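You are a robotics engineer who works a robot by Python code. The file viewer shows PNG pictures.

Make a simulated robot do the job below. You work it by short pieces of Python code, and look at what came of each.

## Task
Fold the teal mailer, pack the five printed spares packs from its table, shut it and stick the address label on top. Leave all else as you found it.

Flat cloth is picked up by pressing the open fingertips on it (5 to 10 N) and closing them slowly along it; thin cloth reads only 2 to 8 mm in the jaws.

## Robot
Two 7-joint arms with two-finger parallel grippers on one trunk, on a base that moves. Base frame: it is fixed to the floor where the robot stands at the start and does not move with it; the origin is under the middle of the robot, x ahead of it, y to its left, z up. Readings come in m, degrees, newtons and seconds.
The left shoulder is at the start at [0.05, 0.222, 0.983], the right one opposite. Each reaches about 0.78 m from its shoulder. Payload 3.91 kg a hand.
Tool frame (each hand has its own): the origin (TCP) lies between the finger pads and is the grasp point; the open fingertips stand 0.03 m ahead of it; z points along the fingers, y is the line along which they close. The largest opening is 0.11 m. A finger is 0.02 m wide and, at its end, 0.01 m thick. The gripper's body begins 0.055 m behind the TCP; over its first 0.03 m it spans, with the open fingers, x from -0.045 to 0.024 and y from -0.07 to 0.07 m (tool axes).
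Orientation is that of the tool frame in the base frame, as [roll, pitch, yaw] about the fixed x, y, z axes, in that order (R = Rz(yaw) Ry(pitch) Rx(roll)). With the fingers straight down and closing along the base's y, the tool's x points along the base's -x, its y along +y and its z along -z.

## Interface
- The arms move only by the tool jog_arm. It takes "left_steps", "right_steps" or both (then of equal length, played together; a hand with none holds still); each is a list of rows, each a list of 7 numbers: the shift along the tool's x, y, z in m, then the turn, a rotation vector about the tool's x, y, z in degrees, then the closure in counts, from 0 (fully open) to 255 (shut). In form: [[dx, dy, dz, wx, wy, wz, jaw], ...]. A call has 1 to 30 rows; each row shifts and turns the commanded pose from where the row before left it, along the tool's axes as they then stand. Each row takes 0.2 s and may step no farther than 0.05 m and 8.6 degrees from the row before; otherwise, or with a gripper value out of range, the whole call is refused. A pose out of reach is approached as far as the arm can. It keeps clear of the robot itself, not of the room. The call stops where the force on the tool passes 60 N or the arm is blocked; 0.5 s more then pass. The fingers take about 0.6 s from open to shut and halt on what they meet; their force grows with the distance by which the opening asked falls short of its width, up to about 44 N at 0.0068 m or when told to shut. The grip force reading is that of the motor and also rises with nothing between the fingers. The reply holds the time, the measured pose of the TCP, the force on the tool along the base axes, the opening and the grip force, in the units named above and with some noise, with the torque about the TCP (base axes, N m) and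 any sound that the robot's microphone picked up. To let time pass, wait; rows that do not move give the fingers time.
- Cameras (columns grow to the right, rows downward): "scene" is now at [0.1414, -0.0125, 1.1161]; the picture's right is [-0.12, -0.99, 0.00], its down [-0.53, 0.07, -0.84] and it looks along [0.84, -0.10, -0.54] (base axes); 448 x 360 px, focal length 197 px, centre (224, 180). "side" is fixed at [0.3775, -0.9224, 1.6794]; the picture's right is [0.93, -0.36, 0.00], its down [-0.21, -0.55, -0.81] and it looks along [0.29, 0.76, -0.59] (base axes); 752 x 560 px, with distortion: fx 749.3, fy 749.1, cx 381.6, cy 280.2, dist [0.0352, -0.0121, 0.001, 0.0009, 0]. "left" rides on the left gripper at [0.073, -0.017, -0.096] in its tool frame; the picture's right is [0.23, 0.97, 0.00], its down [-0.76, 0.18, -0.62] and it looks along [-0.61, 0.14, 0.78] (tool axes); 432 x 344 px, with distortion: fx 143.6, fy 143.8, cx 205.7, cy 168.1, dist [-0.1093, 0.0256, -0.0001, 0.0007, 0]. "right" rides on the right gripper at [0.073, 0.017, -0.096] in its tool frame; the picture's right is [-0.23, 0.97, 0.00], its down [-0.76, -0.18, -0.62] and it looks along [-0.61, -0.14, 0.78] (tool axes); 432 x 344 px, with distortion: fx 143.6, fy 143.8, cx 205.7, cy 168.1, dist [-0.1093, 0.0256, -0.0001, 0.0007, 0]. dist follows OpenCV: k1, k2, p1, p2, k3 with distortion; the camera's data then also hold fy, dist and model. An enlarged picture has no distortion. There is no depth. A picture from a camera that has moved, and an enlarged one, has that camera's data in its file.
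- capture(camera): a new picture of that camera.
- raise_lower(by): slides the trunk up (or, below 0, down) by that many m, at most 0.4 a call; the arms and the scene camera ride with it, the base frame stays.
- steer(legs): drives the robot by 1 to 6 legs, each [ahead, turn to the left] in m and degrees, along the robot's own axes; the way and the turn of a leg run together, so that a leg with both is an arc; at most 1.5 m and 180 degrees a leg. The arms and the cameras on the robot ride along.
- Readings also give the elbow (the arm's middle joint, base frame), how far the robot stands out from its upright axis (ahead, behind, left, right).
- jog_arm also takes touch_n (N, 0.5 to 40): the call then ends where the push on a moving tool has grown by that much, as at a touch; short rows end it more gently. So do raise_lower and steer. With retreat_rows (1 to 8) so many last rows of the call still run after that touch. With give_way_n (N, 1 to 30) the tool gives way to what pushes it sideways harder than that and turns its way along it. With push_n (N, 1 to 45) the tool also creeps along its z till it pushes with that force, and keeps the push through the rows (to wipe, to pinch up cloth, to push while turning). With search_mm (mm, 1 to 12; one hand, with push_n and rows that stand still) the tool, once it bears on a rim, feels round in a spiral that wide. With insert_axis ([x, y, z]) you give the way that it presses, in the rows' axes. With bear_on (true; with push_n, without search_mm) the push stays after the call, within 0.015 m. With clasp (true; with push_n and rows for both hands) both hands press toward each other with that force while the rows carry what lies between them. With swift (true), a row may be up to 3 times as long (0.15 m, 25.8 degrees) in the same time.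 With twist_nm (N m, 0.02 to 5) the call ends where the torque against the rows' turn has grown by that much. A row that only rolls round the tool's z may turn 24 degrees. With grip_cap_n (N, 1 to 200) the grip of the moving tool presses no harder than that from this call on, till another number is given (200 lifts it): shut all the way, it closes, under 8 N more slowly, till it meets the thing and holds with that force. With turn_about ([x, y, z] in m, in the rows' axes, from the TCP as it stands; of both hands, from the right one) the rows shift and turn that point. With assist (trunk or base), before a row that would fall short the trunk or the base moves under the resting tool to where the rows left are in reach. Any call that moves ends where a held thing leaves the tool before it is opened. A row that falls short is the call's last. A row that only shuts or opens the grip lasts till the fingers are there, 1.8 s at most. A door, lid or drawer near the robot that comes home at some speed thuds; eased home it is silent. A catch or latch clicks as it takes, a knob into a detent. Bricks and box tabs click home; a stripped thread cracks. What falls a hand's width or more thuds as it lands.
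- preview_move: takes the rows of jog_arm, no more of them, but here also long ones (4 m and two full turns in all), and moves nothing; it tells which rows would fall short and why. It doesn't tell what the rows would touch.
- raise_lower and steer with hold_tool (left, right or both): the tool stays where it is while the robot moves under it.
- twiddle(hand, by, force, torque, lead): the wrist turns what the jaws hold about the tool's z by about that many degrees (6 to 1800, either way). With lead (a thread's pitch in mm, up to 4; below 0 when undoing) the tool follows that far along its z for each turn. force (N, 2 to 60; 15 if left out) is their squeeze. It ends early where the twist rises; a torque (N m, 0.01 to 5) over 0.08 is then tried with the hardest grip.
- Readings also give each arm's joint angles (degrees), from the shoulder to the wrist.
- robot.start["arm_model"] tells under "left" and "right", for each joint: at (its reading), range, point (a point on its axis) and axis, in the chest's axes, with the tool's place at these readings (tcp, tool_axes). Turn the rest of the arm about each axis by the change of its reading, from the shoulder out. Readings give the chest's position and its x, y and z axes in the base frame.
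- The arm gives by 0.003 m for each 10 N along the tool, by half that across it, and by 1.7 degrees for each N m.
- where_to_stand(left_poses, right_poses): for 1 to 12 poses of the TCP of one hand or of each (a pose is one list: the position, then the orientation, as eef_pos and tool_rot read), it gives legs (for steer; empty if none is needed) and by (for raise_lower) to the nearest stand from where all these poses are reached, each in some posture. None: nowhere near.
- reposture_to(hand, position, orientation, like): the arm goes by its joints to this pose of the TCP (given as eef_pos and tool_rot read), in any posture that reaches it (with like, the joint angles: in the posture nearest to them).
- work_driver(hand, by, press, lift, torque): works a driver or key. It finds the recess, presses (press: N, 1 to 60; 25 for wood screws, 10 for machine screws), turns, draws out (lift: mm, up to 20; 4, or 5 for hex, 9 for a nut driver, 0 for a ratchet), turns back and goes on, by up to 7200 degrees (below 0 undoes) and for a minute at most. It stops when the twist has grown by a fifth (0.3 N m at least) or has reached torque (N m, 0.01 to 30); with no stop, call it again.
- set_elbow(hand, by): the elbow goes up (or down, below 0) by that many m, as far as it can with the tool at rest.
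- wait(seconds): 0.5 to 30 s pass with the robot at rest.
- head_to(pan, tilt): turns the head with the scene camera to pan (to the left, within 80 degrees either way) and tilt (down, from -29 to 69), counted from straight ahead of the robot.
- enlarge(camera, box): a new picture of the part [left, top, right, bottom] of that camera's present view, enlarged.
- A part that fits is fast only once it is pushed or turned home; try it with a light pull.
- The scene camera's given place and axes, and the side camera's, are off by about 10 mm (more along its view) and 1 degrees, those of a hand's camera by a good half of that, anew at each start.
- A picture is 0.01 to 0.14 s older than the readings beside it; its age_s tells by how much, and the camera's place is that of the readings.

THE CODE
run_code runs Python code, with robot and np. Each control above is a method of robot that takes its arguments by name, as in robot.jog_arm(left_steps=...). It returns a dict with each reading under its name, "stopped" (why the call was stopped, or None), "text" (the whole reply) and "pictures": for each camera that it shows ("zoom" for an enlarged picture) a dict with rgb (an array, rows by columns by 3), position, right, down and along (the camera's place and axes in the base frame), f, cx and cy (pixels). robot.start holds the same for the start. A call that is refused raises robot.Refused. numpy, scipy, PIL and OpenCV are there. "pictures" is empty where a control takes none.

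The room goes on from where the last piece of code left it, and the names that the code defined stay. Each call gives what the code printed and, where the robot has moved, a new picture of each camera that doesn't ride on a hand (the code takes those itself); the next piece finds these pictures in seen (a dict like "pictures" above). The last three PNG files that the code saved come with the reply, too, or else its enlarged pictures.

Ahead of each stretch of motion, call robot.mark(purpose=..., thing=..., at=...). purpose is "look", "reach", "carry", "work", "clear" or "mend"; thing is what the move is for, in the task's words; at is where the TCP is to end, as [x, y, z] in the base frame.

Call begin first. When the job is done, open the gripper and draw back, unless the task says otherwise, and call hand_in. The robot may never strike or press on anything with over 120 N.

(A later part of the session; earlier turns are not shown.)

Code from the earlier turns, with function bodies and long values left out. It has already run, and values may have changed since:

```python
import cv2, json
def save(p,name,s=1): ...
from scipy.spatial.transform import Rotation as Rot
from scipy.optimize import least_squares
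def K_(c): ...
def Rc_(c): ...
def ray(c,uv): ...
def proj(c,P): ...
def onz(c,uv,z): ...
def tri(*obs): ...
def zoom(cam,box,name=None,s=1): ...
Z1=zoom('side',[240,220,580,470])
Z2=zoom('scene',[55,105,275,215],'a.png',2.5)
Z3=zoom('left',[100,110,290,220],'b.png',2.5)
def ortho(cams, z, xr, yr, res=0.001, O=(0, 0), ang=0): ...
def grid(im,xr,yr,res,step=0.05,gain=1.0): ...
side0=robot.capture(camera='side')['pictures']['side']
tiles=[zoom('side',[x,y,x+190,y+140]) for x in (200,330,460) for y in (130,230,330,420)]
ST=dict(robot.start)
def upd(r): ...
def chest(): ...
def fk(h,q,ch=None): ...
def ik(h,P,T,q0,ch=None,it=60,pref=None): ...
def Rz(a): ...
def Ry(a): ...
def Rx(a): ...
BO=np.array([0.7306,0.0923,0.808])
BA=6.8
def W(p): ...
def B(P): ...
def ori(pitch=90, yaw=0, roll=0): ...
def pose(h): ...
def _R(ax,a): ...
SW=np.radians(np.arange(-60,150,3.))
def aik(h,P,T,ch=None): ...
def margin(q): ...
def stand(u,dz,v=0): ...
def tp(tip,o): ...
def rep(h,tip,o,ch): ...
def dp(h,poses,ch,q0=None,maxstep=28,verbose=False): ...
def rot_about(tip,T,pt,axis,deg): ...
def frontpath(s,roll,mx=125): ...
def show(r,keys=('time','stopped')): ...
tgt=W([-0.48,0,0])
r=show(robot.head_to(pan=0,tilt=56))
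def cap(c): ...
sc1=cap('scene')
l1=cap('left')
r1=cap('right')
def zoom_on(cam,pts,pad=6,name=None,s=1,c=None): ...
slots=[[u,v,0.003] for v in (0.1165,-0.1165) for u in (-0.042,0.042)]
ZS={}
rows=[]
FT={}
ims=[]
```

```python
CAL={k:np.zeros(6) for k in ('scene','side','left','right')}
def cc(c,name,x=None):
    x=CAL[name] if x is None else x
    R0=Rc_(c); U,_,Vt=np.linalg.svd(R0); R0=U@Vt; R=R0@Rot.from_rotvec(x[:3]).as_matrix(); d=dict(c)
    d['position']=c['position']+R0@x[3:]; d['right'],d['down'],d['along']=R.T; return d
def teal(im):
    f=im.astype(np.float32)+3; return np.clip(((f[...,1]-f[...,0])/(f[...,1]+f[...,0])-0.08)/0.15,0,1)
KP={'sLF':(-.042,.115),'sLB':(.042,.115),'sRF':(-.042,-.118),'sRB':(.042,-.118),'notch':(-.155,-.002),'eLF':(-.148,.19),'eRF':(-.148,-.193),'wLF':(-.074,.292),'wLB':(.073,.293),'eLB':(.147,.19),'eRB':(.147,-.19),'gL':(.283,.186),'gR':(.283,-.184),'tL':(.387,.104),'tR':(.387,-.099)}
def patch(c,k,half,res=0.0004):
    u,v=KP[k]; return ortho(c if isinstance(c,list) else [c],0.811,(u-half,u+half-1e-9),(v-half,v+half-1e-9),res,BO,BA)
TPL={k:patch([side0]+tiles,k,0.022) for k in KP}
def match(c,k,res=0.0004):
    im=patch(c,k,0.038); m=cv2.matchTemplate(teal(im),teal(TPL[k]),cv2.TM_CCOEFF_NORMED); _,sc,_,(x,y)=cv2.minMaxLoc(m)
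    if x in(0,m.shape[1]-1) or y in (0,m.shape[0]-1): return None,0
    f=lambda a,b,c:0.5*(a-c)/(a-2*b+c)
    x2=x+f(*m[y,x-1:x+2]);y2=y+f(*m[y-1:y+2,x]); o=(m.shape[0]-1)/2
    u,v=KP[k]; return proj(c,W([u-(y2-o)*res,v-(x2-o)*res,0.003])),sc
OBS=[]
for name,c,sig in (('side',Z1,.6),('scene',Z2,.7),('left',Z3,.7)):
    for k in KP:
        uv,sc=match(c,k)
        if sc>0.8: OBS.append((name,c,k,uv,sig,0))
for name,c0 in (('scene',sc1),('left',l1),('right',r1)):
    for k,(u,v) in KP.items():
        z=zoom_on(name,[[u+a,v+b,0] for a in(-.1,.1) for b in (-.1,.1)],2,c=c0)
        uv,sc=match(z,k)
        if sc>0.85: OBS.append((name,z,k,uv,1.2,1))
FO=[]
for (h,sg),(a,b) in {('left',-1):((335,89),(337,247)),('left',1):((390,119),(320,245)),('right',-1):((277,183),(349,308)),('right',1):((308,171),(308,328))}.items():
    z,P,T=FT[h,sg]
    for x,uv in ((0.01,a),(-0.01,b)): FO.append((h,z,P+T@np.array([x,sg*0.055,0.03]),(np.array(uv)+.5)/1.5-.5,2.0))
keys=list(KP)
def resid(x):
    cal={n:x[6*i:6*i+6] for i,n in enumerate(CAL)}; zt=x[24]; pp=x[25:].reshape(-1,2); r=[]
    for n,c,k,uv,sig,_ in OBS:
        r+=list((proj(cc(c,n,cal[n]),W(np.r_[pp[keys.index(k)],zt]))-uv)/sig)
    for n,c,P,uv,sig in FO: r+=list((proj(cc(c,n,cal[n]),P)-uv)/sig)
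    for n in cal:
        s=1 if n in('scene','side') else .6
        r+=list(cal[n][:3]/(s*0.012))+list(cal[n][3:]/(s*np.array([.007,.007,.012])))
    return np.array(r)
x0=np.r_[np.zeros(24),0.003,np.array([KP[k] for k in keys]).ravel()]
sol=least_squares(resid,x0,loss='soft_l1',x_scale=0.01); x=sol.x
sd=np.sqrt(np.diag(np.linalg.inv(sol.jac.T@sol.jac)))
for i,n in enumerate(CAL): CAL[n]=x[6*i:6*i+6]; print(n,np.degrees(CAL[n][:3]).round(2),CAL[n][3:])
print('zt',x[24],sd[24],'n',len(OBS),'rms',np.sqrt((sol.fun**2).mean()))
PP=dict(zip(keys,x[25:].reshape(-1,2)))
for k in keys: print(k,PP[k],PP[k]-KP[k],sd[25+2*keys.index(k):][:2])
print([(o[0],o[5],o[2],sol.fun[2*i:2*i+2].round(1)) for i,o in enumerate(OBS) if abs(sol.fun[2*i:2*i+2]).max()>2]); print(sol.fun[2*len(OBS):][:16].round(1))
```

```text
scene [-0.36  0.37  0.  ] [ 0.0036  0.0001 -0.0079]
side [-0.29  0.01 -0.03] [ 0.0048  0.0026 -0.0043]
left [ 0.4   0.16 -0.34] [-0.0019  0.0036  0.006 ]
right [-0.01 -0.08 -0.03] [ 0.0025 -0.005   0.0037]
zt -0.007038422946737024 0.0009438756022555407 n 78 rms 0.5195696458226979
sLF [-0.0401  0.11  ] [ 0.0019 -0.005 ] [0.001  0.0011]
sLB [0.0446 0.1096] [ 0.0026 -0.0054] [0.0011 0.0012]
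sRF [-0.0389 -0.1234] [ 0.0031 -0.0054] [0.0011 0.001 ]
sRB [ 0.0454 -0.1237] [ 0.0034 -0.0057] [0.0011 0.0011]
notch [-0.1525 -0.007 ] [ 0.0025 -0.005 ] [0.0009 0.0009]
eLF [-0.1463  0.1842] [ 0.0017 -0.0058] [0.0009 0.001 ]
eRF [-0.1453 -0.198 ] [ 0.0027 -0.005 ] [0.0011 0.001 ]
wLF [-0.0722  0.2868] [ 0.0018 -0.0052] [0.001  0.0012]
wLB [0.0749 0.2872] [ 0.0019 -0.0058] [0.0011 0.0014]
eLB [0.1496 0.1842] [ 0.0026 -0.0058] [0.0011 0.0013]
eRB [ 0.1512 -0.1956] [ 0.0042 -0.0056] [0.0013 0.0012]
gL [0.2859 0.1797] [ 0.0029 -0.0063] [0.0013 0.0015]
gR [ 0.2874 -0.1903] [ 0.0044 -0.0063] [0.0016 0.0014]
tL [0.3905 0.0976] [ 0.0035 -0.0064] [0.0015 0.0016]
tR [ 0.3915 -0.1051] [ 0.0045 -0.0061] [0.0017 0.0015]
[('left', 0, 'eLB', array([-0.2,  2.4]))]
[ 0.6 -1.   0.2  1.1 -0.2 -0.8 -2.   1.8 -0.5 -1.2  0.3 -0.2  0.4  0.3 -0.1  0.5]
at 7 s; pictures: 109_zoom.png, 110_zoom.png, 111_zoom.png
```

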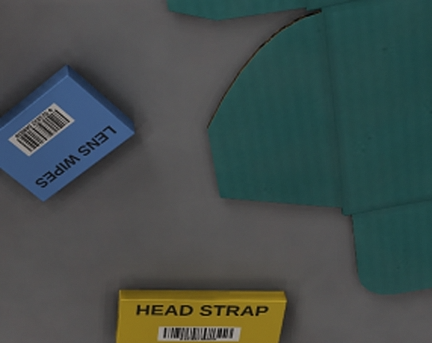

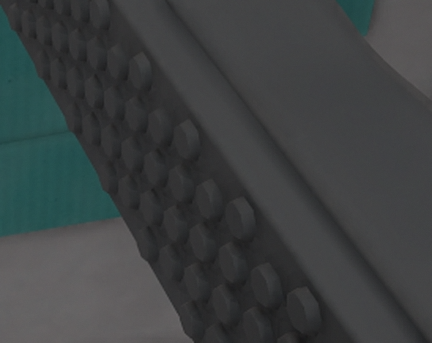

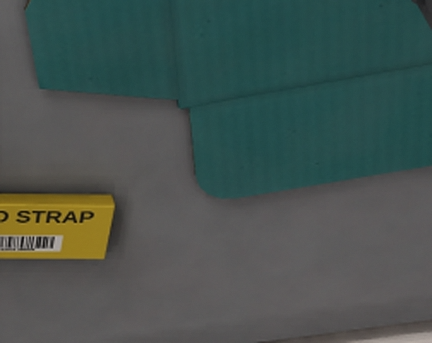

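```python
cen=np.mean([PP[k] for k in('sLF','sLB','sRF','sRB')],0)
BO=W(np.r_[cen,-0.010]); BA=6.8+0.15; print(BO,BA)
def cap(c): return cc(robot.capture(camera=c)['pictures'][c],c)
def zoom(cam,box,name=None,s=1):
    p=cc(robot.enlarge(camera=cam,box=[int(b) for b in box])['pictures']['zoom'],cam)
    if name: save(p,name,s)
    return p
TS=[cc(t,'side') for t in [side0]+tiles]
xr=(-0.18,0.41);yr=(-0.33,0.33)
O_=ortho(TS,0.801,xr,yr,0.0005,BO,BA)
g=O_.astype(float).mean(2)
import scipy.ndimage as ndi
from scipy.signal import find_peaks
def prof_u(v0,v1):
    p=g[:,int((yr[1]-v1)/.0005):int((yr[1]-v0)/.0005)].mean(1); d=ndi.gaussian_filter1d(p,8)-ndi.gaussian_filter1d(p,1.5); i,_=find_peaks(d,height=1.0); return (xr[1]-i*.0005).round(4)
def prof_v(u0,u1):
    p=g[int((xr[1]-u1)/.0005):int((xr[1]-u0)/.0005)].mean(0); d=ndi.gaussian_filter1d(p,8)-ndi.gaussian_filter1d(p,1.5); i,_=find_peaks(d,height=1.0); return (yr[1]-i*.0005).round(4)
print('u',prof_u(0.03,0.09),prof_u(-0.09,-0.03))
for a in ((-.14,-.1),(-.02,.02),(.03,.05),(.09,.14),(.235,.275)): print(a,prof_v(*a))
save(grid(O_,xr,yr,0.0005,0.05,1.7),'a.png')
for h,s in (('right',-1),('left',1)):
    P,T=tp([-0.20,s*0.155,0.004],ori(0,0,s*90)); r=aik(h,P,T); i=np.argmin(abs(np.degrees(SW)-90)); q1=r[0][1,i]; print(h,q1.round(0),margin(q1))
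    q0=np.array(ST[h+'_joint angles'])
    for t in np.linspace(0,1,9):
        p,T_,pts_,_=fk(h,q0+(q1-q0)*t); print('  ',B(p).round(2),T_[:,2].round(2),B(pts_[3]).round(2))
```

```text
[0.7342 0.0858 0.798 ] 6.95
u [ 0.3925  0.316   0.1615  0.078  -0.08   -0.162 ] [ 0.3925  0.316   0.1615  0.078  -0.08   -0.161 ]
(-0.14, -0.1) [ 0.266   0.2235  0.212   0.1195 -0.1205 -0.1835 -0.196 ]
(-0.02, 0.02) [ 0.2925  0.213   0.2055  0.123  -0.096  -0.1235 -0.163  -0.2065 -0.2135 -0.2365 -0.2545 -0.2725 -0.283  -0.287  -0.29   -0.2935 -0.2995 -0.302  -0.3055
 -0.3085 -0.3135 -0.3195 -0.3205 -0.3255]
(0.03, 0.05) [ 0.2985  0.2935  0.2455  0.213   0.206   0.173   0.1175  0.011  -0.1155 -0.163  -0.194  -0.206  -0.2135 -0.2375 -0.244  -0.2555 -0.2735 -0.283  -0.2875
 -0.29   -0.295  -0.2975 -0.306  -0.311  -0.3155 -0.3185 -0.3205 -0.323  -0.3255 -0.3285]
(0.09, 0.14) [ 0.2635  0.1935  0.147   0.12    0.004  -0.08   -0.119  -0.178  -0.1955 -0.2575]
(0.235, 0.275) [ 0.2765  0.2525  0.185   0.1125 -0.0555 -0.111  -0.1865 -0.2685 -0.2745 -0.2995]
right [   9.   39. -100.   98.  -84.  -95.   32.] 20.249642234421202
   [-0.14 -0.21  0.49] [-0.  0. -1.] [-0.27 -0.43  0.55]
   [-0.07 -0.14  0.41] [-0.04  0.34 -0.94] [-0.24 -0.42  0.51]
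   [-0.02 -0.08  0.33] [-0.02  0.62 -0.78] [-0.22 -0.42  0.45]
   [ 0.01 -0.04  0.26] [ 0.1   0.81 -0.58] [-0.21 -0.41  0.39]
   [ 0.01 -0.02  0.19] [ 0.28  0.88 -0.38] [-0.22 -0.41  0.33]
   [-0.   -0.03  0.12] [ 0.51  0.84 -0.21] [-0.25 -0.4   0.28]
   [-0.05 -0.06  0.06] [ 0.73  0.68 -0.09] [-0.29 -0.4   0.23]
   [-0.13 -0.1   0.02] [ 0.9   0.43 -0.03] [-0.34 -0.39  0.19]
   [-0.23 -0.15  0.  ] [0.99 0.12 0.  ] [-0.4  -0.39  0.17]
left [  10.   37. -102.   97.  -82.  -97.   31.] 18.079303357970232
   [-0.03  0.08  0.54] [ 0. -0. -1.] [-0.2   0.28  0.6 ]
   [0.04 0.03 0.43] [ 0.09 -0.29 -0.95] [-0.16  0.29  0.53]
   [ 0.08 -0.01  0.32] [ 0.2  -0.53 -0.82] [-0.14  0.31  0.46]
   [ 0.09 -0.03  0.22] [ 0.34 -0.7  -0.64] [-0.15  0.32  0.38]
   [ 0.07 -0.04  0.14] [ 0.5  -0.75 -0.42] [-0.17  0.34  0.31]
   [ 0.03 -0.02  0.08] [ 0.69 -0.69 -0.23] [-0.21  0.35  0.26]
   [-0.04  0.02  0.03] [ 0.86 -0.5  -0.09] [-0.26  0.36  0.21]
   [-0.12  0.08  0.01] [ 0.98 -0.22 -0.01] [-0.32  0.38  0.18]
   [-0.23  0.16  0.  ] [ 0.99  0.12 -0.  ] [-0.39  0.39  0.17]
at 7 s; pictures: a.png
```

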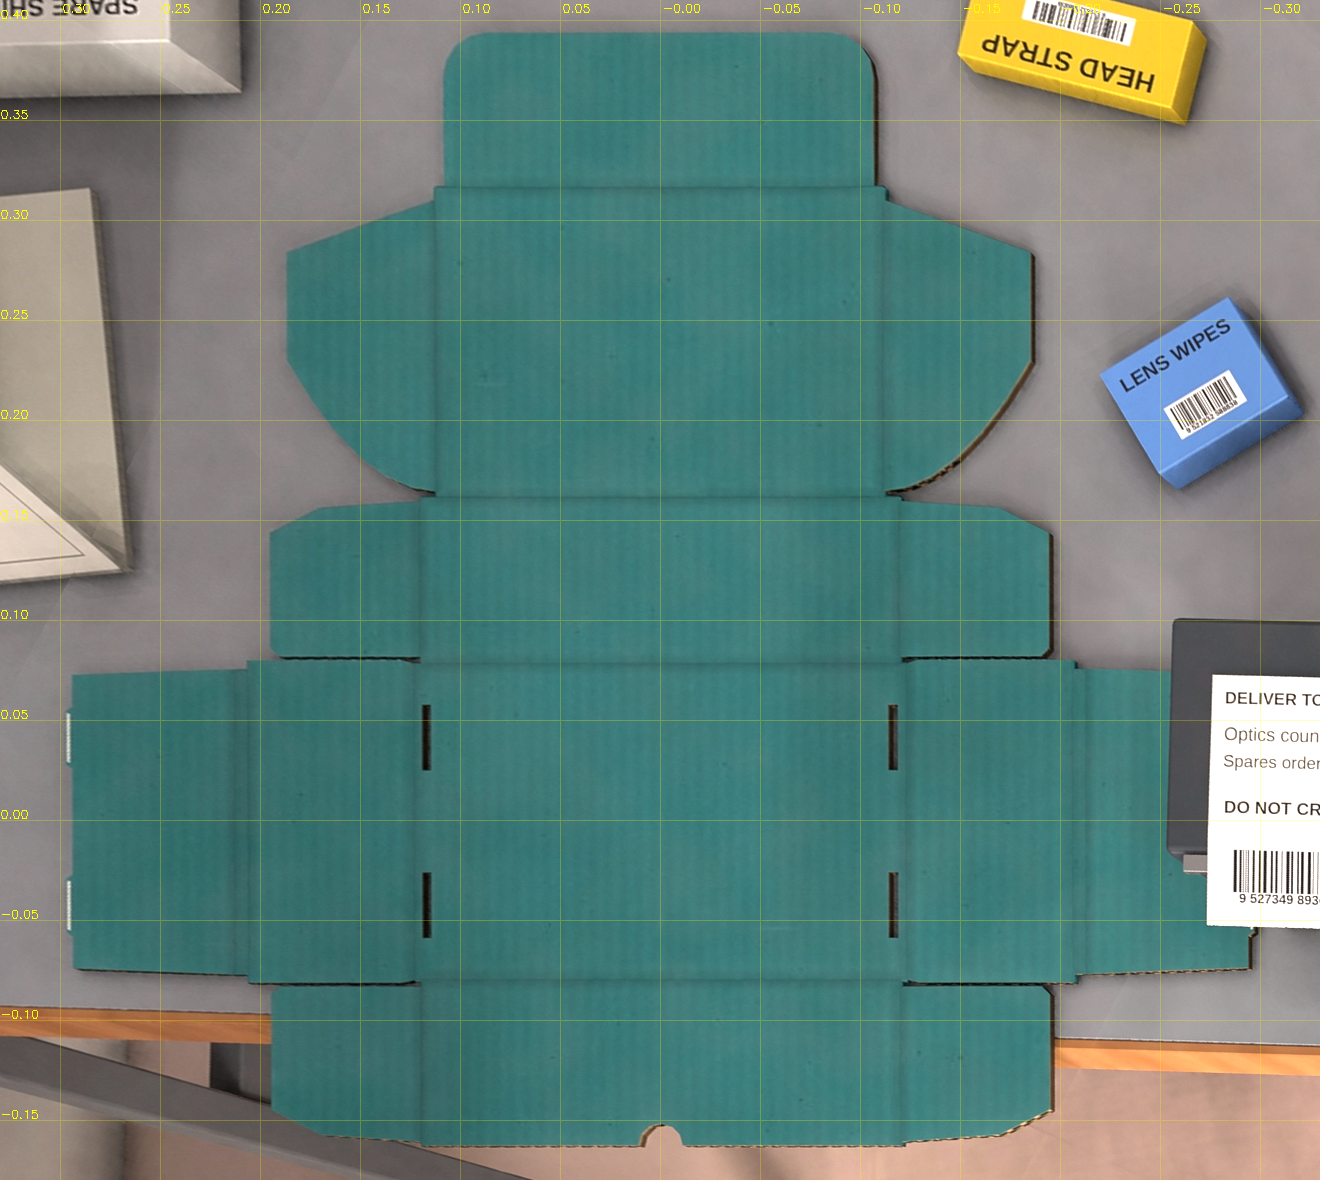

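```python
import itertools
def boxpts(xr,yr,zr,d=0.01):
    ax=[np.linspace(a,b,max(2,int(np.ceil((b-a)/d))+1)) for a,b in (xr,yr,zr)]
    G=np.array(list(itertools.product(*ax))); m=np.zeros(len(G),bool)
    for i,(a,b) in enumerate((xr,yr,zr)): m|=np.isclose(G[:,i],a)|np.isclose(G[:,i],b)
    return G[m]
def cyl(r,z0,z1):
    a=np.radians(np.arange(0,360,20)); return np.array([[r*np.cos(t),r*np.sin(t),z] for t in a for z in np.arange(z0,z1+1e-6,0.015)])
def handpts(h,gap=0.11,parts=False):
    g=gap/2; cy=-0.017 if h=='left' else 0.017
    f=np.r_[boxpts((-.01,.01),(g,g+.01),(0.005,.03),.005),boxpts((-.01,.01),(g,g+.017),(-.055,0.005))]
    d={'fing':np.r_[f,f*[1,-1,1]],'body':boxpts((-.045,.024),(-.07,.07),(-.085,-.055)),'wrist':np.r_[cyl(.048,-.235,-.085),boxpts((-.06,.03),(-.055,.055),(-.125,-.085))],'cam':boxpts((.055,.11),(cy-.025,cy+.025),(-.14,-.085),.0125)}
    return d if parts else np.concatenate(list(d.values()))
def edge_u(v): return -0.1035+0.03*v   # table's front edge in the first box frame
BO0,BA0=BO.copy(),BA
def B0(P): return (np.array(P,float)-BO0)@Rz(BA0)
def W0(p): return BO0+np.array(p,float)@Rz(BA0).T
def table_clear(h,P,T,gap=0.11):
    p=B0(P+handpts(h,gap)@T.T); du=edge_u(p[:,1])-p[:,0]; dz=p[:,2]
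    return np.where((du>0)&(dz>0),np.hypot(du,dz),np.maximum(du,dz)).min()
for z,pit,u in ((0.10,20,-0.17),(0.14,20,-0.17),(0.14,30,-0.15),(0.18,20,-0.15)):
  for h,s in (('right',-1),('left',1)):
    P,T=tp([u,s*0.165,z],ori(pit,0,s*90)); r=aik(h,P,T); i=np.argmin(abs(np.degrees(SW)-90)); q1=r[0][1,i]
    q0=np.array(ST[h+'_joint angles']); cl=[];dev=[]
    p0=pose(h)[0]; n=(P-p0)/np.linalg.norm(P-p0)
    for t in np.linspace(0,1,17):
        p,T_,pts_,_=fk(h,q0+(q1-q0)*t); cl.append(table_clear(h,p,T_)); dev.append(np.linalg.norm(np.cross(p-p0,n)))
    print(z,pit,h,q1.round(0),'clear',round(min(cl),3),'dev',round(max(dev),3))
```

```text
0.1 20 right [  24.   54. -102.  137.  -55.  -91.   10.] clear 0.069 dev 0.204
0.1 20 left [  26.   51. -104.  137.  -54.  -95.    9.] clear 0.062 dev 0.232
0.14 20 right [  28.   55. -103.  145.  -52.  -95.    5.] clear 0.107 dev 0.203
0.14 20 left [  30.   52. -105.  145.  -52.  -99.    4.] clear 0.101 dev 0.231
0.14 30 right [ 36.  56. -97. 149. -30. -94.   2.] clear 0.111 dev 0.206
0.14 30 left [ 37.  53. -99. 148. -30. -98.   2.] clear 0.104 dev 0.215
0.18 20 right [  35.   56. -100.  151.  -43.  -97.    1.] clear 0.135 dev 0.203
0.18 20 left [  36.   52. -101.  151.  -44. -101.   -1.] clear 0.136 dev 0.225
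at 7 s; pictures: none, as the robot has not moved
```

```python
for z,pit,u,yaw,v in ((0.07,5,-0.18,0,.165),(0.08,5,-0.18,0,.18),(0.08,8,-0.175,10,.165),(0.09,5,-0.17,15,.165),(0.075,5,-0.19,15,.165)):
  for h,s in (('right',-1),('left',1)):
    P,T=tp([u,s*v,z],ori(pit,-s*yaw,s*90)); r=aik(h,P,T); i=np.argmin(abs(np.degrees(SW)-87)); q1=r[0][1,i]
    q0=np.array(ST[h+'_joint angles']); cl=[];dev=[]
    p0=pose(h)[0]; n=(P-p0)/np.linalg.norm(P-p0)
    for t in np.linspace(0,1,25):
        p,T_,pts_,_=fk(h,q0+(q1-q0)*t); cl.append(table_clear(h,p,T_)); dev.append(np.linalg.norm(np.cross(p-p0,n)))
    print(z,pit,u,yaw,h,q1.round(0),'clear',round(min(cl),3),'dev',round(max(dev),3))
```

```text
0.07 5 -0.18 0 right [ 11.  49. -96. 119. -78. -89.  21.] clear 0.027 dev 0.222
0.07 5 -0.18 0 left [ 13.  47. -99. 119. -77. -92.  19.] clear 0.015 dev 0.256
0.08 5 -0.18 0 right [  9.  53. -94. 122. -79. -88.  21.] clear 0.035 dev 0.22
0.08 5 -0.18 0 left [ 11.  50. -96. 122. -78. -91.  19.] clear 0.021 dev 0.255
0.08 8 -0.175 10 right [  6.  58. -88. 125. -80. -73.  22.] clear 0.037 dev 0.193
0.08 8 -0.175 10 left [  8.  56. -91. 125. -79. -76.  20.] clear 0.018 dev 0.233
0.09 5 -0.17 15 right [  3.  61. -82. 124. -86. -66.  27.] clear 0.039 dev 0.184
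0.09 5 -0.17 15 left [  5.  59. -86. 124. -84. -69.  24.] clear 0.019 dev 0.228
0.075 5 -0.19 15 right [ -1.  60. -82. 121. -90. -68.  29.] clear 0.026 dev 0.196
0.075 5 -0.19 15 left [  2.  58. -86. 121. -89. -71.  26.] clear 0.001 dev 0.24
at 7 s; pictures: none, as the robot has not moved
```

```python
def eul(T): return Rot.from_matrix(T).as_euler('xyz',degrees=True).tolist()
plan={}
for h,s,z in (('right',-1,0.105),('left',1,0.125)):
    P,T=tp([-0.165,s*0.17,z],ori(6,-s*15,s*90)); r=aik(h,P,T); i=np.argmin(abs(np.degrees(SW)-87)); q1=r[0][1,i]
    q0=np.array(ST[h+'_joint angles']); cl=[table_clear(h,*fk(h,q0+(q1-q0)*t)[:2]) for t in np.linspace(0,1,25)]
    print(h,q1.round(0),min(cl)); plan[h]=(P,T,q1)
P,T,q1=plan['right']
robot.mark(purpose='reach',thing='teal mailer: right front ear',at=P.tolist())
r=show(robot.reposture_to(hand='right',position=P.tolist(),orientation=eul(T),like=q1.tolist()))
```

```text
right [  2.  64. -80. 128. -83. -65.  25.] 0.053403110206954985
left [  6.  64. -84. 133. -80. -68.  20.] 0.05186039390950643
t 12.0 stopped None
 l tip [-0.0313  0.0838  0.5091] z [ 0. -0. -1.] F [-0.6 -0.5  0.6] M [-0.01 -0.01 -0.04] gap 0.1100 gf 0.0 q [ 128   14  -90   60  -60  115 -127]
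 r tip [-0.1649 -0.1699  0.1046] z [ 0.96  0.26 -0.11] F [-0.2  0.1  0.2] M [-0.   -0.02 -0.02] gap 0.1098 gf 0.1 q [  1  64 -79 128 -83 -64  24]
at 12 s; pictures: scene, side
```

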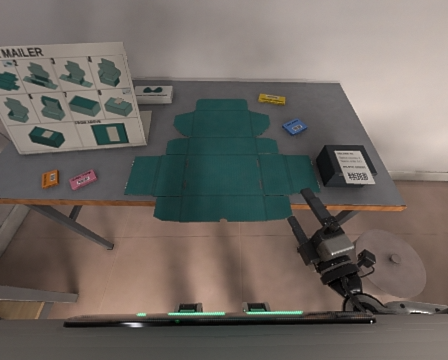

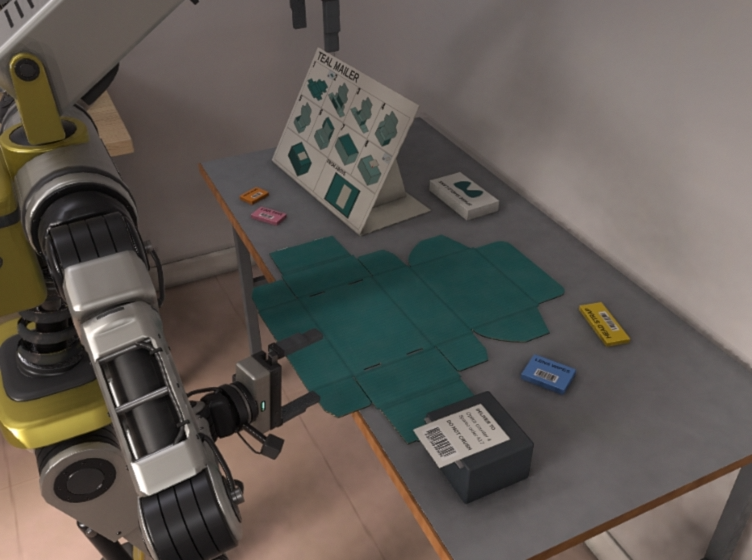

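```python
P,T,q1=plan['left']
robot.mark(purpose='reach',thing='teal mailer: left front ear',at=P.tolist())
r=show(robot.reposture_to(hand='left',position=P.tolist(),orientation=eul(T),like=q1.tolist()))
def rawzoom_on(cam,Pw,pad,c):
    uv=proj(c,Pw); h,w=c['rgb'].shape[:2]
    b=[max(0,uv[:,0].min()-pad),max(0,uv[:,1].min()-pad),min(w,uv[:,0].max()+pad),min(h,uv[:,1].max()+pad)]
    return robot.enlarge(camera=cam,box=[int(i) for i in b])['pictures']['zoom']
l2=cap('left'); r2=cap('right')
save(np.concatenate([l2['rgb'],r2['rgb']],1),'a.png',1.6)
xr=(-0.18,0.2);yr=(-0.33,0.33)
save(np.concatenate([grid(ortho([c],0.801,xr,yr,0.0007,BO,BA),xr,yr,0.0007,0.05,1.5) for c in (l2,r2)],0),'b.png')
```

```text
t 16.7 stopped None
 l tip [-0.1653  0.1703  0.1257] z [ 0.96 -0.26 -0.1 ] F [-0.2 -0.6  0.3] M [ 0.01 -0.    0.01] gap 0.1100 gf 0.0 q [  3  64 -81 133 -80 -67  20]
 r tip [-0.1648 -0.1703  0.1044] z [ 0.96  0.26 -0.11] F [-0.1 -0.6  0.3] M [-0.02 -0.03  0.  ] gap 0.1098 gf 0.1 q [  1  64 -79 128 -83 -64  24]
at 17 s; pictures: scene, side, a.png, b.png
```

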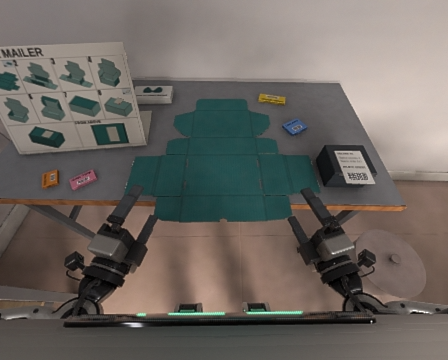

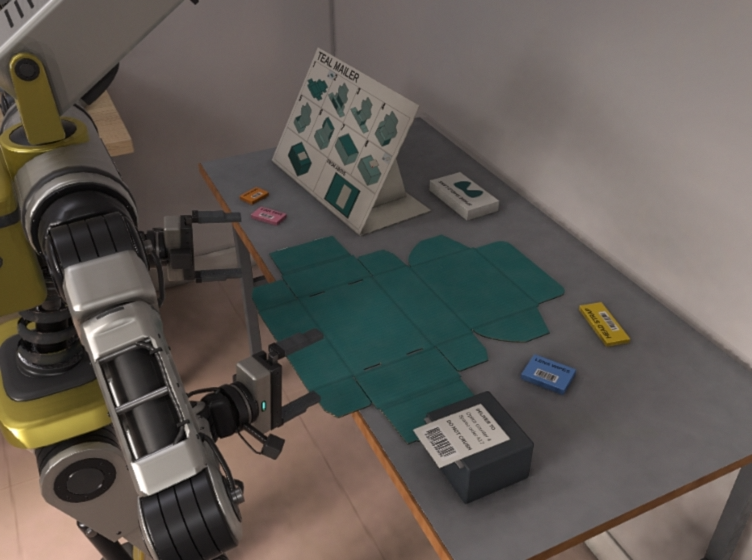

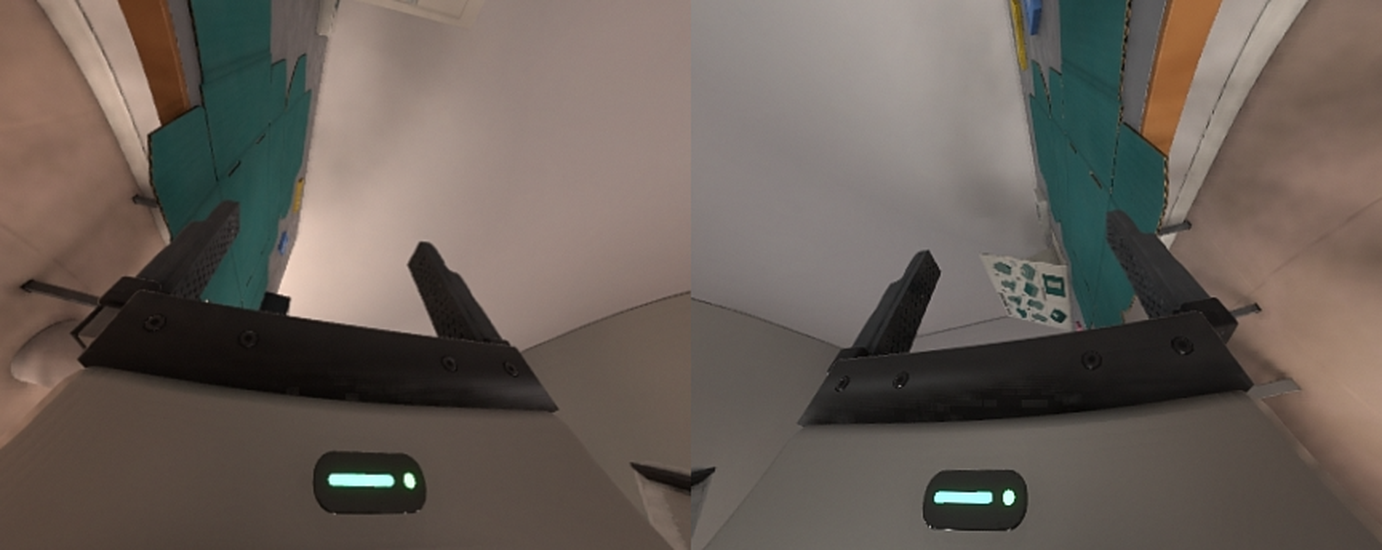

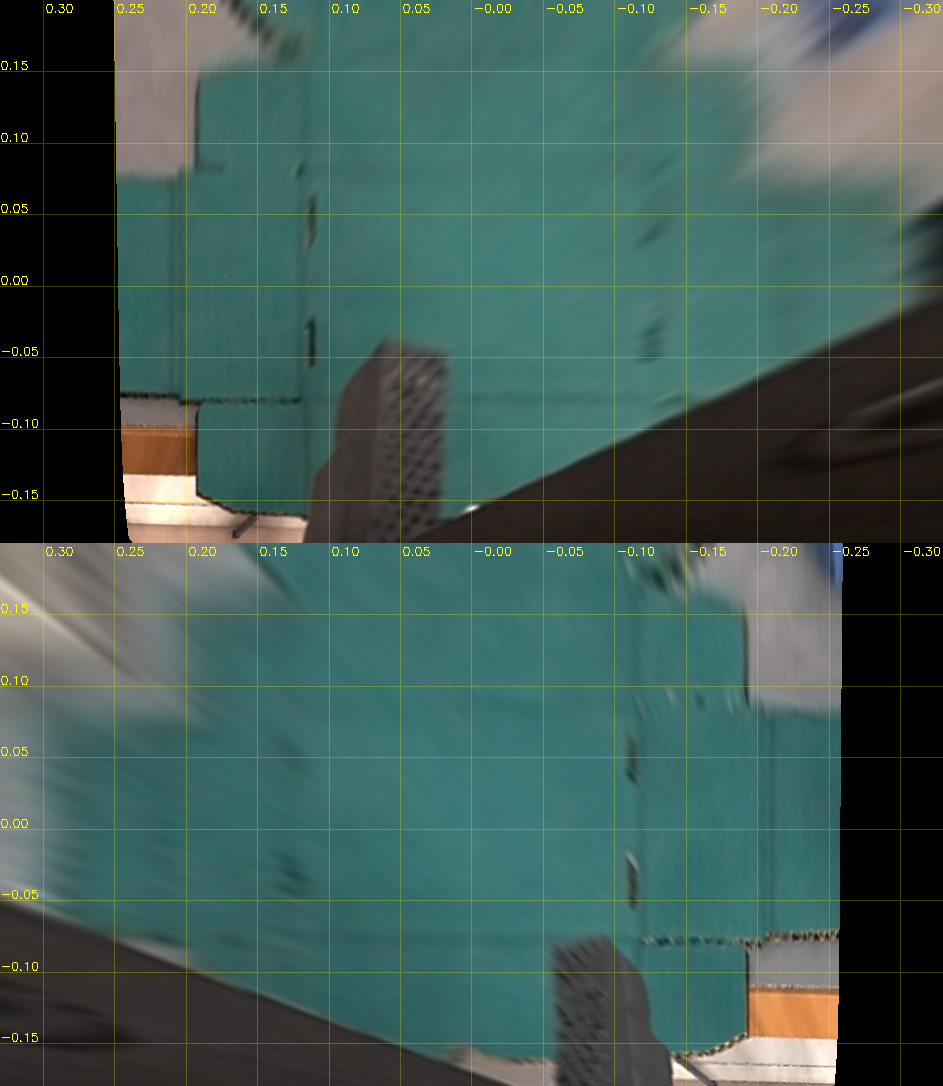

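```python
BOf,BAf=BO.copy(),BA
BO,BA=np.array([0.7306,0.0923,0.808]),6.8   # frame of the keypoints
def match2(raw,name,k,res=0.0004):
    c=cc(raw,name); u,v=PP[k]; half=0.034
    im=ortho([c],0.801,(u-half,u+half-1e-9),(v-half,v+half-1e-9),res,BO,BA)
    m=cv2.matchTemplate(teal(im),teal(TPL[k]),cv2.TM_CCOEFF_NORMED); _,sc,_,(x,y)=cv2.minMaxLoc(m)
    if x in(0,m.shape[1]-1) or y in (0,m.shape[0]-1): return None,0
    f=lambda a,b,c:0.5*(a-c)/(a-2*b+c)
    x2=x+f(*m[y,x-1:x+2]);y2=y+f(*m[y-1:y+2,x]); o=(m.shape[0]-1)/2
    return proj(c,W([u-(y2-o)*res,v-(x2-o)*res,-0.007])),sc
for name,c0,ks in (('left',l2,('sLF','sLB','eLF','eLB')),('right',r2,('sRF','sRB','eRF','eRB'))):
    for k in ks:
        u,v=PP[k]; z=rawzoom_on(name,W([[u+a,v+b,-0.007] for a in(-.04,.04) for b in (-.04,.04)]),12,c0)
        uv,sc=match2(z,name,k); print(name,k,sc)
        if sc>0.7: OBS.append((name,z,k,uv,2.5,2))
sol=least_squares(resid,x,loss='soft_l1',x_scale=0.01); x=sol.x
for i,n in enumerate(CAL): CAL[n]=x[6*i:6*i+6]; print(n,np.degrees(CAL[n][:3]).round(2),CAL[n][3:])
PP=dict(zip(keys,x[25:].reshape(-1,2))); cen=np.mean([PP[k] for k in('sLF','sLB','sRF','sRB')],0)
print('ztop',0.808+x[24],W(np.r_[cen,0]),BOf,[(o[0],o[2],sol.fun[2*i:2*i+2].round(1)) for i,o in enumerate(OBS) if o[5]==2])
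BO=W(np.r_[cen,x[24]-0.003]);BA=BAf; BO0,BA0=BO.copy(),BA; print(BO)
zoom_on('right',[[-.16,-.195,0],[-.1,-.195,0],[-.16,-.15,0]],10,'a.png',2)
```

```text
left sLF 0.8988122344017029
left sLB 0.8934609889984131
left eLF 0.9981707334518433
left eLB 0.995529294013977
right sRF 0.9670588970184326
right sRB 0.9570608139038086
right eRF 0.9990859031677246
right eRB 0.9958497881889343
scene [-0.38  0.38  0.15] [ 0.0041  0.0001 -0.0082]
side [-0.26  0.11  0.05] [ 0.0012  0.003  -0.0012]
left [ 0.52  0.04 -0.26] [-0.0016  0.0039  0.0057]
right [ 0.12 -0.14  0.05] [ 0.0026 -0.0047  0.0035]
ztop 0.8028354916496326 [0.7326 0.085  0.808 ] [0.7342 0.0858 0.798 ] [('left', 'sLF', array([-0.5, -0.8])), ('left', 'sLB', array([-0.4, -0.6])), ('left', 'eLF', array([-0.1, -0.1])), ('left', 'eLB', array([ 0. , -0.4])), ('right', 'sRF', array([-0. , -0.3])), ('right', 'sRB', array([ 0. , -0.4])), ('right', 'eRF', array([ 0.2, -0.1])), ('right', 'eRB', array([ 0. , -0.9]))]
[0.7326 0.085  0.7998]
at 17 s; pictures: a.png
```

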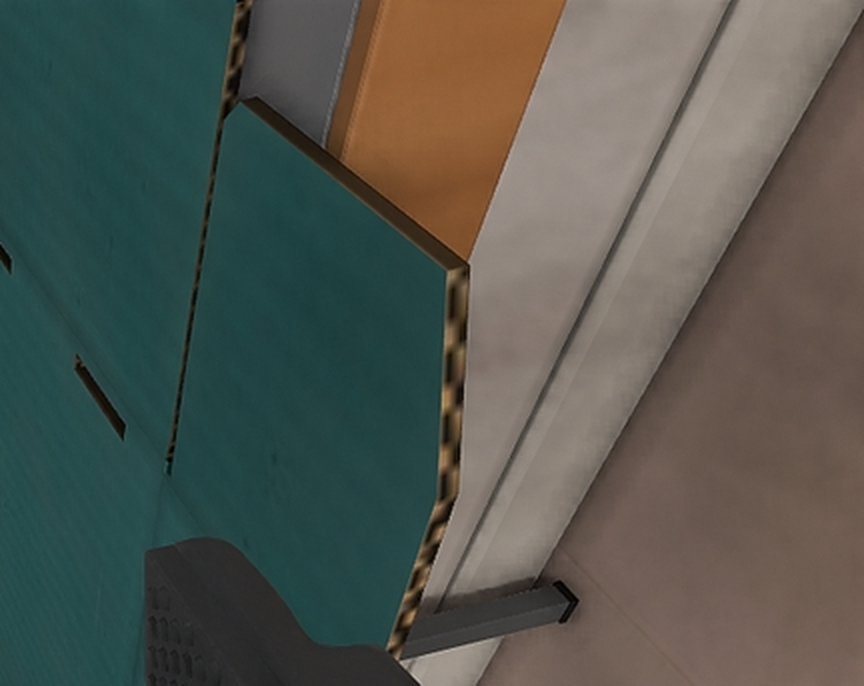

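```python
from scipy.spatial.transform import Slerp
CMD={h:pose(h) for h in ('left','right')}; JAW={'left':0,'right':0}
def sync(h=None):
    for k in ([h] if h else ('left','right')): CMD[k]=pose(k)
def cnt(gap): return int(round(np.clip(255*(1-gap/0.11),0,255)))
def gapof(c): return 0.11*(1-c/255)
def cur(h):
    P,T=CMD[h]; return B(P+0.03*T[:,2]),Rz(-BA)@T,gapof(JAW[h])
def rows_of(h,seq):
    P,T=CMD[h]; rows=[]
    for tip,Tb,g in seq:
        P2,T2=tp(tip,Tb)
        rows.append([float(a) for a in np.r_[T.T@(P2-P),np.degrees(Rot.from_matrix(T.T@T2).as_rotvec())]]+[cnt(g)]); P,T=P2,T2
    return rows
def spline(h,wps,n=None,v=0.035,w=7.5,smooth=0.012,start=None,ease=True):
    """wps: (tip, T or None, gap or None) in the box frame -> one pose per row, corners rounded"""
    c=start or cur(h); pts=[c]
    for tip,T,g in wps:
        T=pts[-1][1] if T is None else (ori(*T) if len(np.shape(T))==1 else T)
        pts.append((np.array(pts[-1][0] if tip is None else tip,float),T,pts[-1][2] if g is None else g))
    d=[max(np.linalg.norm(b[0]-a[0])/v,np.linalg.norm((b[0]-.03*b[1][:,2])-(a[0]-.03*a[1][:,2]))/v,np.degrees(Rot.from_matrix(a[1].T@b[1]).magnitude())/w,abs(b[2]-a[2])/0.04,1e-3) for a,b in zip(pts[:-1],pts[1:])]
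    s=np.r_[0,np.cumsum(d)]; N=400; ss=np.linspace(0,s[-1],N)
    X=np.stack([np.interp(ss,s,[p[0][i] for p in pts]) for i in range(3)],1); G=np.interp(ss,s,[p[2] for p in pts])
    Q=Slerp(s,Rot.from_matrix([p[1] for p in pts]))(np.clip(ss,0,s[-1])).as_quat()
    for i in range(1,N):
        if Q[i]@Q[i-1]<0: Q[i]*=-1
    sig=smooth/v/s[-1]*N
    if sig>0.5 and len(pts)>2:
        def sm(A):
            E=np.r_[2*A[0]-A[:0:-1],A,2*A[-1]-A[-2::-1]]; return ndi.gaussian_filter1d(E,min(sig,N/6),axis=0)[N-1:2*N-1]
        X=sm(X);Q=sm(Q)
    if n is None: n=int(np.ceil(s[-1]+(1 if ease and s[-1]>2 else 0)))
    wt=np.ones(n)
    if ease and n>3: wt[0]=wt[-1]=0.5
    tt=np.cumsum(wt)/wt.sum()*(N-1); I=np.arange(N)
    return [(np.array([np.interp(t,I,X[:,i]) for i in range(3)]),Rot.from_quat([np.interp(t,I,Q[:,i]) for i in range(4)]).as_matrix(),float(np.interp(t,I,G))) for t in tt]
def both(wl,wr,**k):
    n=max(len(spline('left',wl,**k)),len(spline('right',wr,**k))); return dict(left=spline('left',wl,n=n,**k),right=spline('right',wr,n=n,**k))
def hold(seq,n,g=None): return seq+[(seq[-1][0],seq[-1][1],seq[-1][2] if g is None else g)]*n
def prev(**seqs):
    kw={}
    for h,s in seqs.items():
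        if len(s)>30: s=[s[i] for i in np.unique(np.linspace(0,len(s)-1,30).round().astype(int))]
        kw[h+'_steps']=rows_of(h,s)
    t=robot.preview_move(**kw)['text']; print('preview:',t); return t
def go(left=None,right=None,quiet=False,**kw):
    seqs={h:list(s) for h,s in (('left',left),('right',right)) if s}
    n=max(len(s) for s in seqs.values())
    for h in seqs: seqs[h]=hold(seqs[h],n-len(seqs[h]))
    k=int(np.ceil(n/30)); m=int(np.ceil(n/k))
    for i in range(0,n,m):
        r=robot.jog_arm(**{h+'_steps':rows_of(h,s[i:i+m]) for h,s in seqs.items()},**kw); upd(r)
        for h,s in seqs.items():
            e=s[i:i+m][-1]; CMD[h]=tp(e[0],e[1]); JAW[h]=cnt(e[2])
        if r['stopped']:
            for h in seqs: sync(h)
            break
    if not quiet: show(r)
    for h in seqs:
        P,T=pose(h); e=np.linalg.norm(P-CMD[h][0]); a=np.degrees(Rot.from_matrix(T.T@CMD[h][1]).magnitude())
        if e>0.0015 or a>0.8: print('  !',h,'off by',(Rz(-BA)@(P-CMD[h][0])).round(4),round(a,1),'deg')
    return r
def mark(purpose,thing,seq): robot.mark(purpose=purpose,thing=thing,at=[float(a) for a in tp(seq[-1][0],seq[-1][1])[0]])
SG={'left':1,'right':-1}
app=both(*[[([-0.178,s*0.16,0.07],None,0.08),([-0.178,s*0.155,0.004],(0,0,s*90),0.04),([-0.122,s*0.155,0.0015],None,0.03)] for s in (1,-1)],v=0.028,smooth=0.01)
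def arc(p,pt,axis,angs,g=None): return [rot_about(p[0],p[1],pt,axis,a)+(p[2] if g is None else g,) for a in angs]
test={}
for h,s in SG.items():
    a=arc(app[h][-1],[-0.079,0,0.002],[0,1,0],list(range(10,131,10))+[110,90])
    test[h]=app[h][1::2]+[app[h][-1]]+a+arc(a[-1],[-0.079,s*0.12,0],[0,0,-s],range(15,136,15))
    print(len(test[h]))
prev(**test)
for p in app['right']: print(p[0],round(p[2],3))
```

```text
29
29
preview: left hand would fall short: row 2, 3, 4, 5, 6, 7, 8, 9, 10, 11, 12, 13, 14, 15, 16, 17 (row 2: the arm would meet the robot's body; short by 0.025 m and 4.0 degrees; another posture of the arm reaches the last pose; with assist the robot looks for a place from which the rows are in reach)
right hand would fall short: row 2, 3, 4, 5, 6, 7, 8, 9, 10, 11, 12, 13, 14, 15, 16 (row 2: the arm would meet the robot's body; short by 0.012 m and 2.0 degrees; another posture of the arm reaches the last pose; with assist the robot looks for a place from which the rows are in reach)
[-0.1678 -0.1666  0.0923] 0.101
[-0.176  -0.1611  0.0716] 0.082
[-0.178  -0.1585  0.05  ] 0.068
[-0.178  -0.1568  0.0281] 0.055
[-0.1751 -0.1554  0.0088] 0.041
[-0.1569 -0.155   0.0031] 0.036
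[-0.1337 -0.155   0.002 ] 0.032
[-0.122  -0.155   0.0015] 0.03
at 17 s; pictures: scene, side
```

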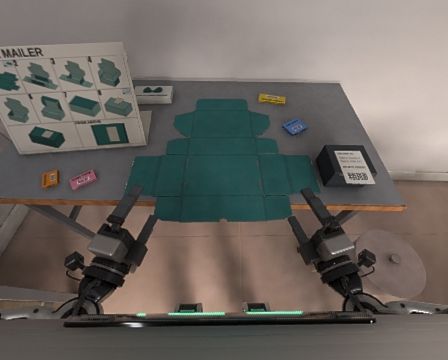

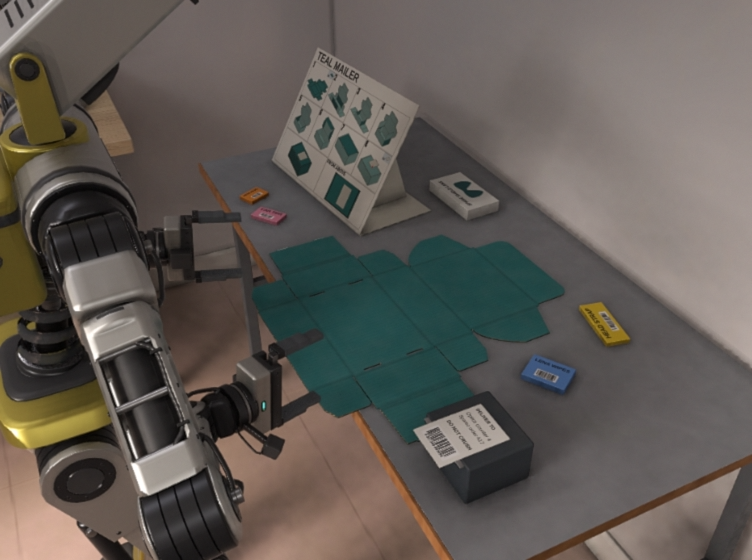

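```python
def variant(yaw,pit,yaw0=18,v=0.155,mx=130):
    app=both(*[[([-0.176,s*(v+0.012),0.07],(6,-s*yaw0,s*90),0.08),([-0.174,s*(v+0.012),0.006],(pit,-s*yaw0,s*90),0.04),([-0.122,s*v,0.0015],(pit,-s*yaw,s*90),0.03)] for s in (1,-1)],v=0.028,smooth=0.01)
    test={}
    for h,s in SG.items():
        a=arc(app[h][-1],[-0.079,0,0.002],[0,1,0],list(range(10,mx+1,10))+[110,90])
        test[h]=app[h][1::2]+[app[h][-1]]+a+arc(a[-1],[-0.079,s*0.12,0],[0,0,-s],range(15,136,15))
    print(yaw,pit,len(test[h]),len(app[h]));prev(**test); return app
for y in (0,5,10): variant(y,0)
```

```text
0 0 29 8
preview: left hand would fall short: row 4, 5, 6, 7, 8, 9, 10, 11 (row 4: the arm would meet the robot's body; short by 0.029 m and 9.0 degrees; another posture of the arm reaches the last pose; with assist the robot looks for a place from which the rows are in reach)
5 0 29 8
preview: every row is in reach
10 0 29 8
preview: every row is in reach
at 17 s; pictures: scene, side
```

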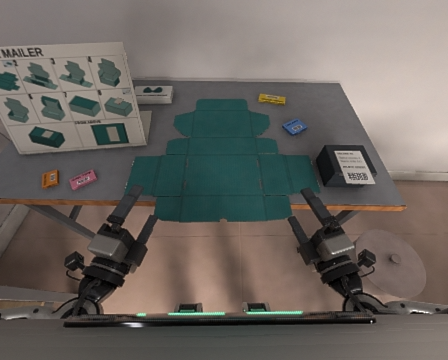

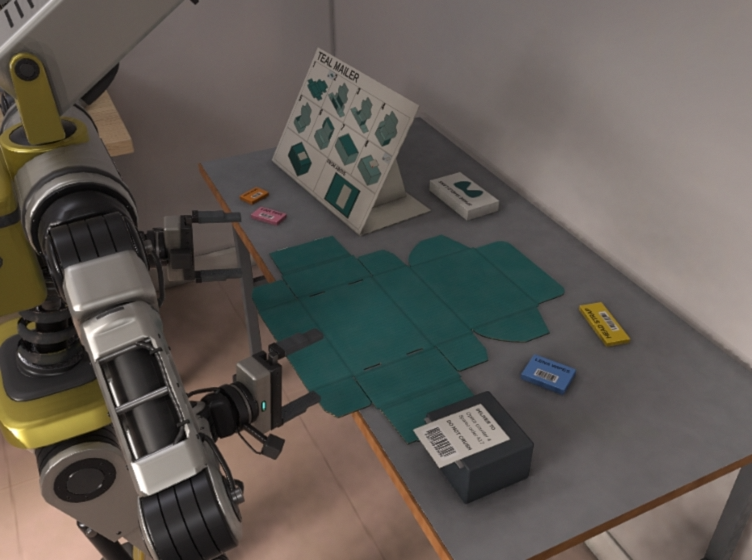

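```python
app=variant(10,0)
mark('reach','teal mailer: front ears',app['right'])
r=go(**app)
l3=cap('left'); r3=cap('right')
for c,h in ((l3,'left'),(r3,'right')):
    s=SG[h]
    for p in ([-.145,s*.195,.003],[-.085,s*.195,.003],[-.157,s*.17,.003]): pass
a=zoom_on('left',[[-.16,.195,0.03],[-.08,.195,-0.03],[-.16,.12,0],[-.08,.12,0]],10); b=zoom_on('right',[[-.16,-.195,0.03],[-.08,-.195,-0.03],[-.16,-.12,0],[-.08,-.12,0]],10)
ims=[]
for z,s in ((a,1),(b,-1)):
    im=np.clip(cv2.resize(z['rgb'],None,fx=2,fy=2)*1.4,0,255).astype(np.uint8)
    for p in ([-.145,s*.195,.003],[-.145,s*.195,.0],[-.086,s*.195,.003],[-.157,s*.17,.003]):
        cv2.circle(im,tuple((proj(z,W(p))*2+.5).round().astype(int).tolist()),3,(255,0,0),-1)
    ims.append(im)
save(np.concatenate(ims,1),'a.png')
```

```text
10 0 29 8
preview: every row is in reach
t 19.3 stopped None
 l tip [-0.1207  0.1554  0.0008] z [ 0.98 -0.17  0.  ] F [0.4 0.1 0. ] M [-0.03  0.01  0.  ] gap 0.0309 gf 0.1 q [  4  42 -79  96 -91 -69  36]
 r tip [-0.1206 -0.1538  0.0026] z [0.98 0.17 0.  ] F [ 0.   0.  -0.7] M [ 0.03 -0.    0.01] gap 0.0297 gf 0.1 q [  3  43 -76  96 -93 -66  39]
  * left joints allow a turn about the tool's z of: [200.0, -130.0]
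  * right joints allow a turn about the tool's z of: [130.0, -210.0]
  ! left off by [ 0.0013  0.0005 -0.0007] 0.1 deg
  ! right off by [0.0014 0.0012 0.0011] 0.3 deg
at 19 s; pictures: scene, side, a.png
```

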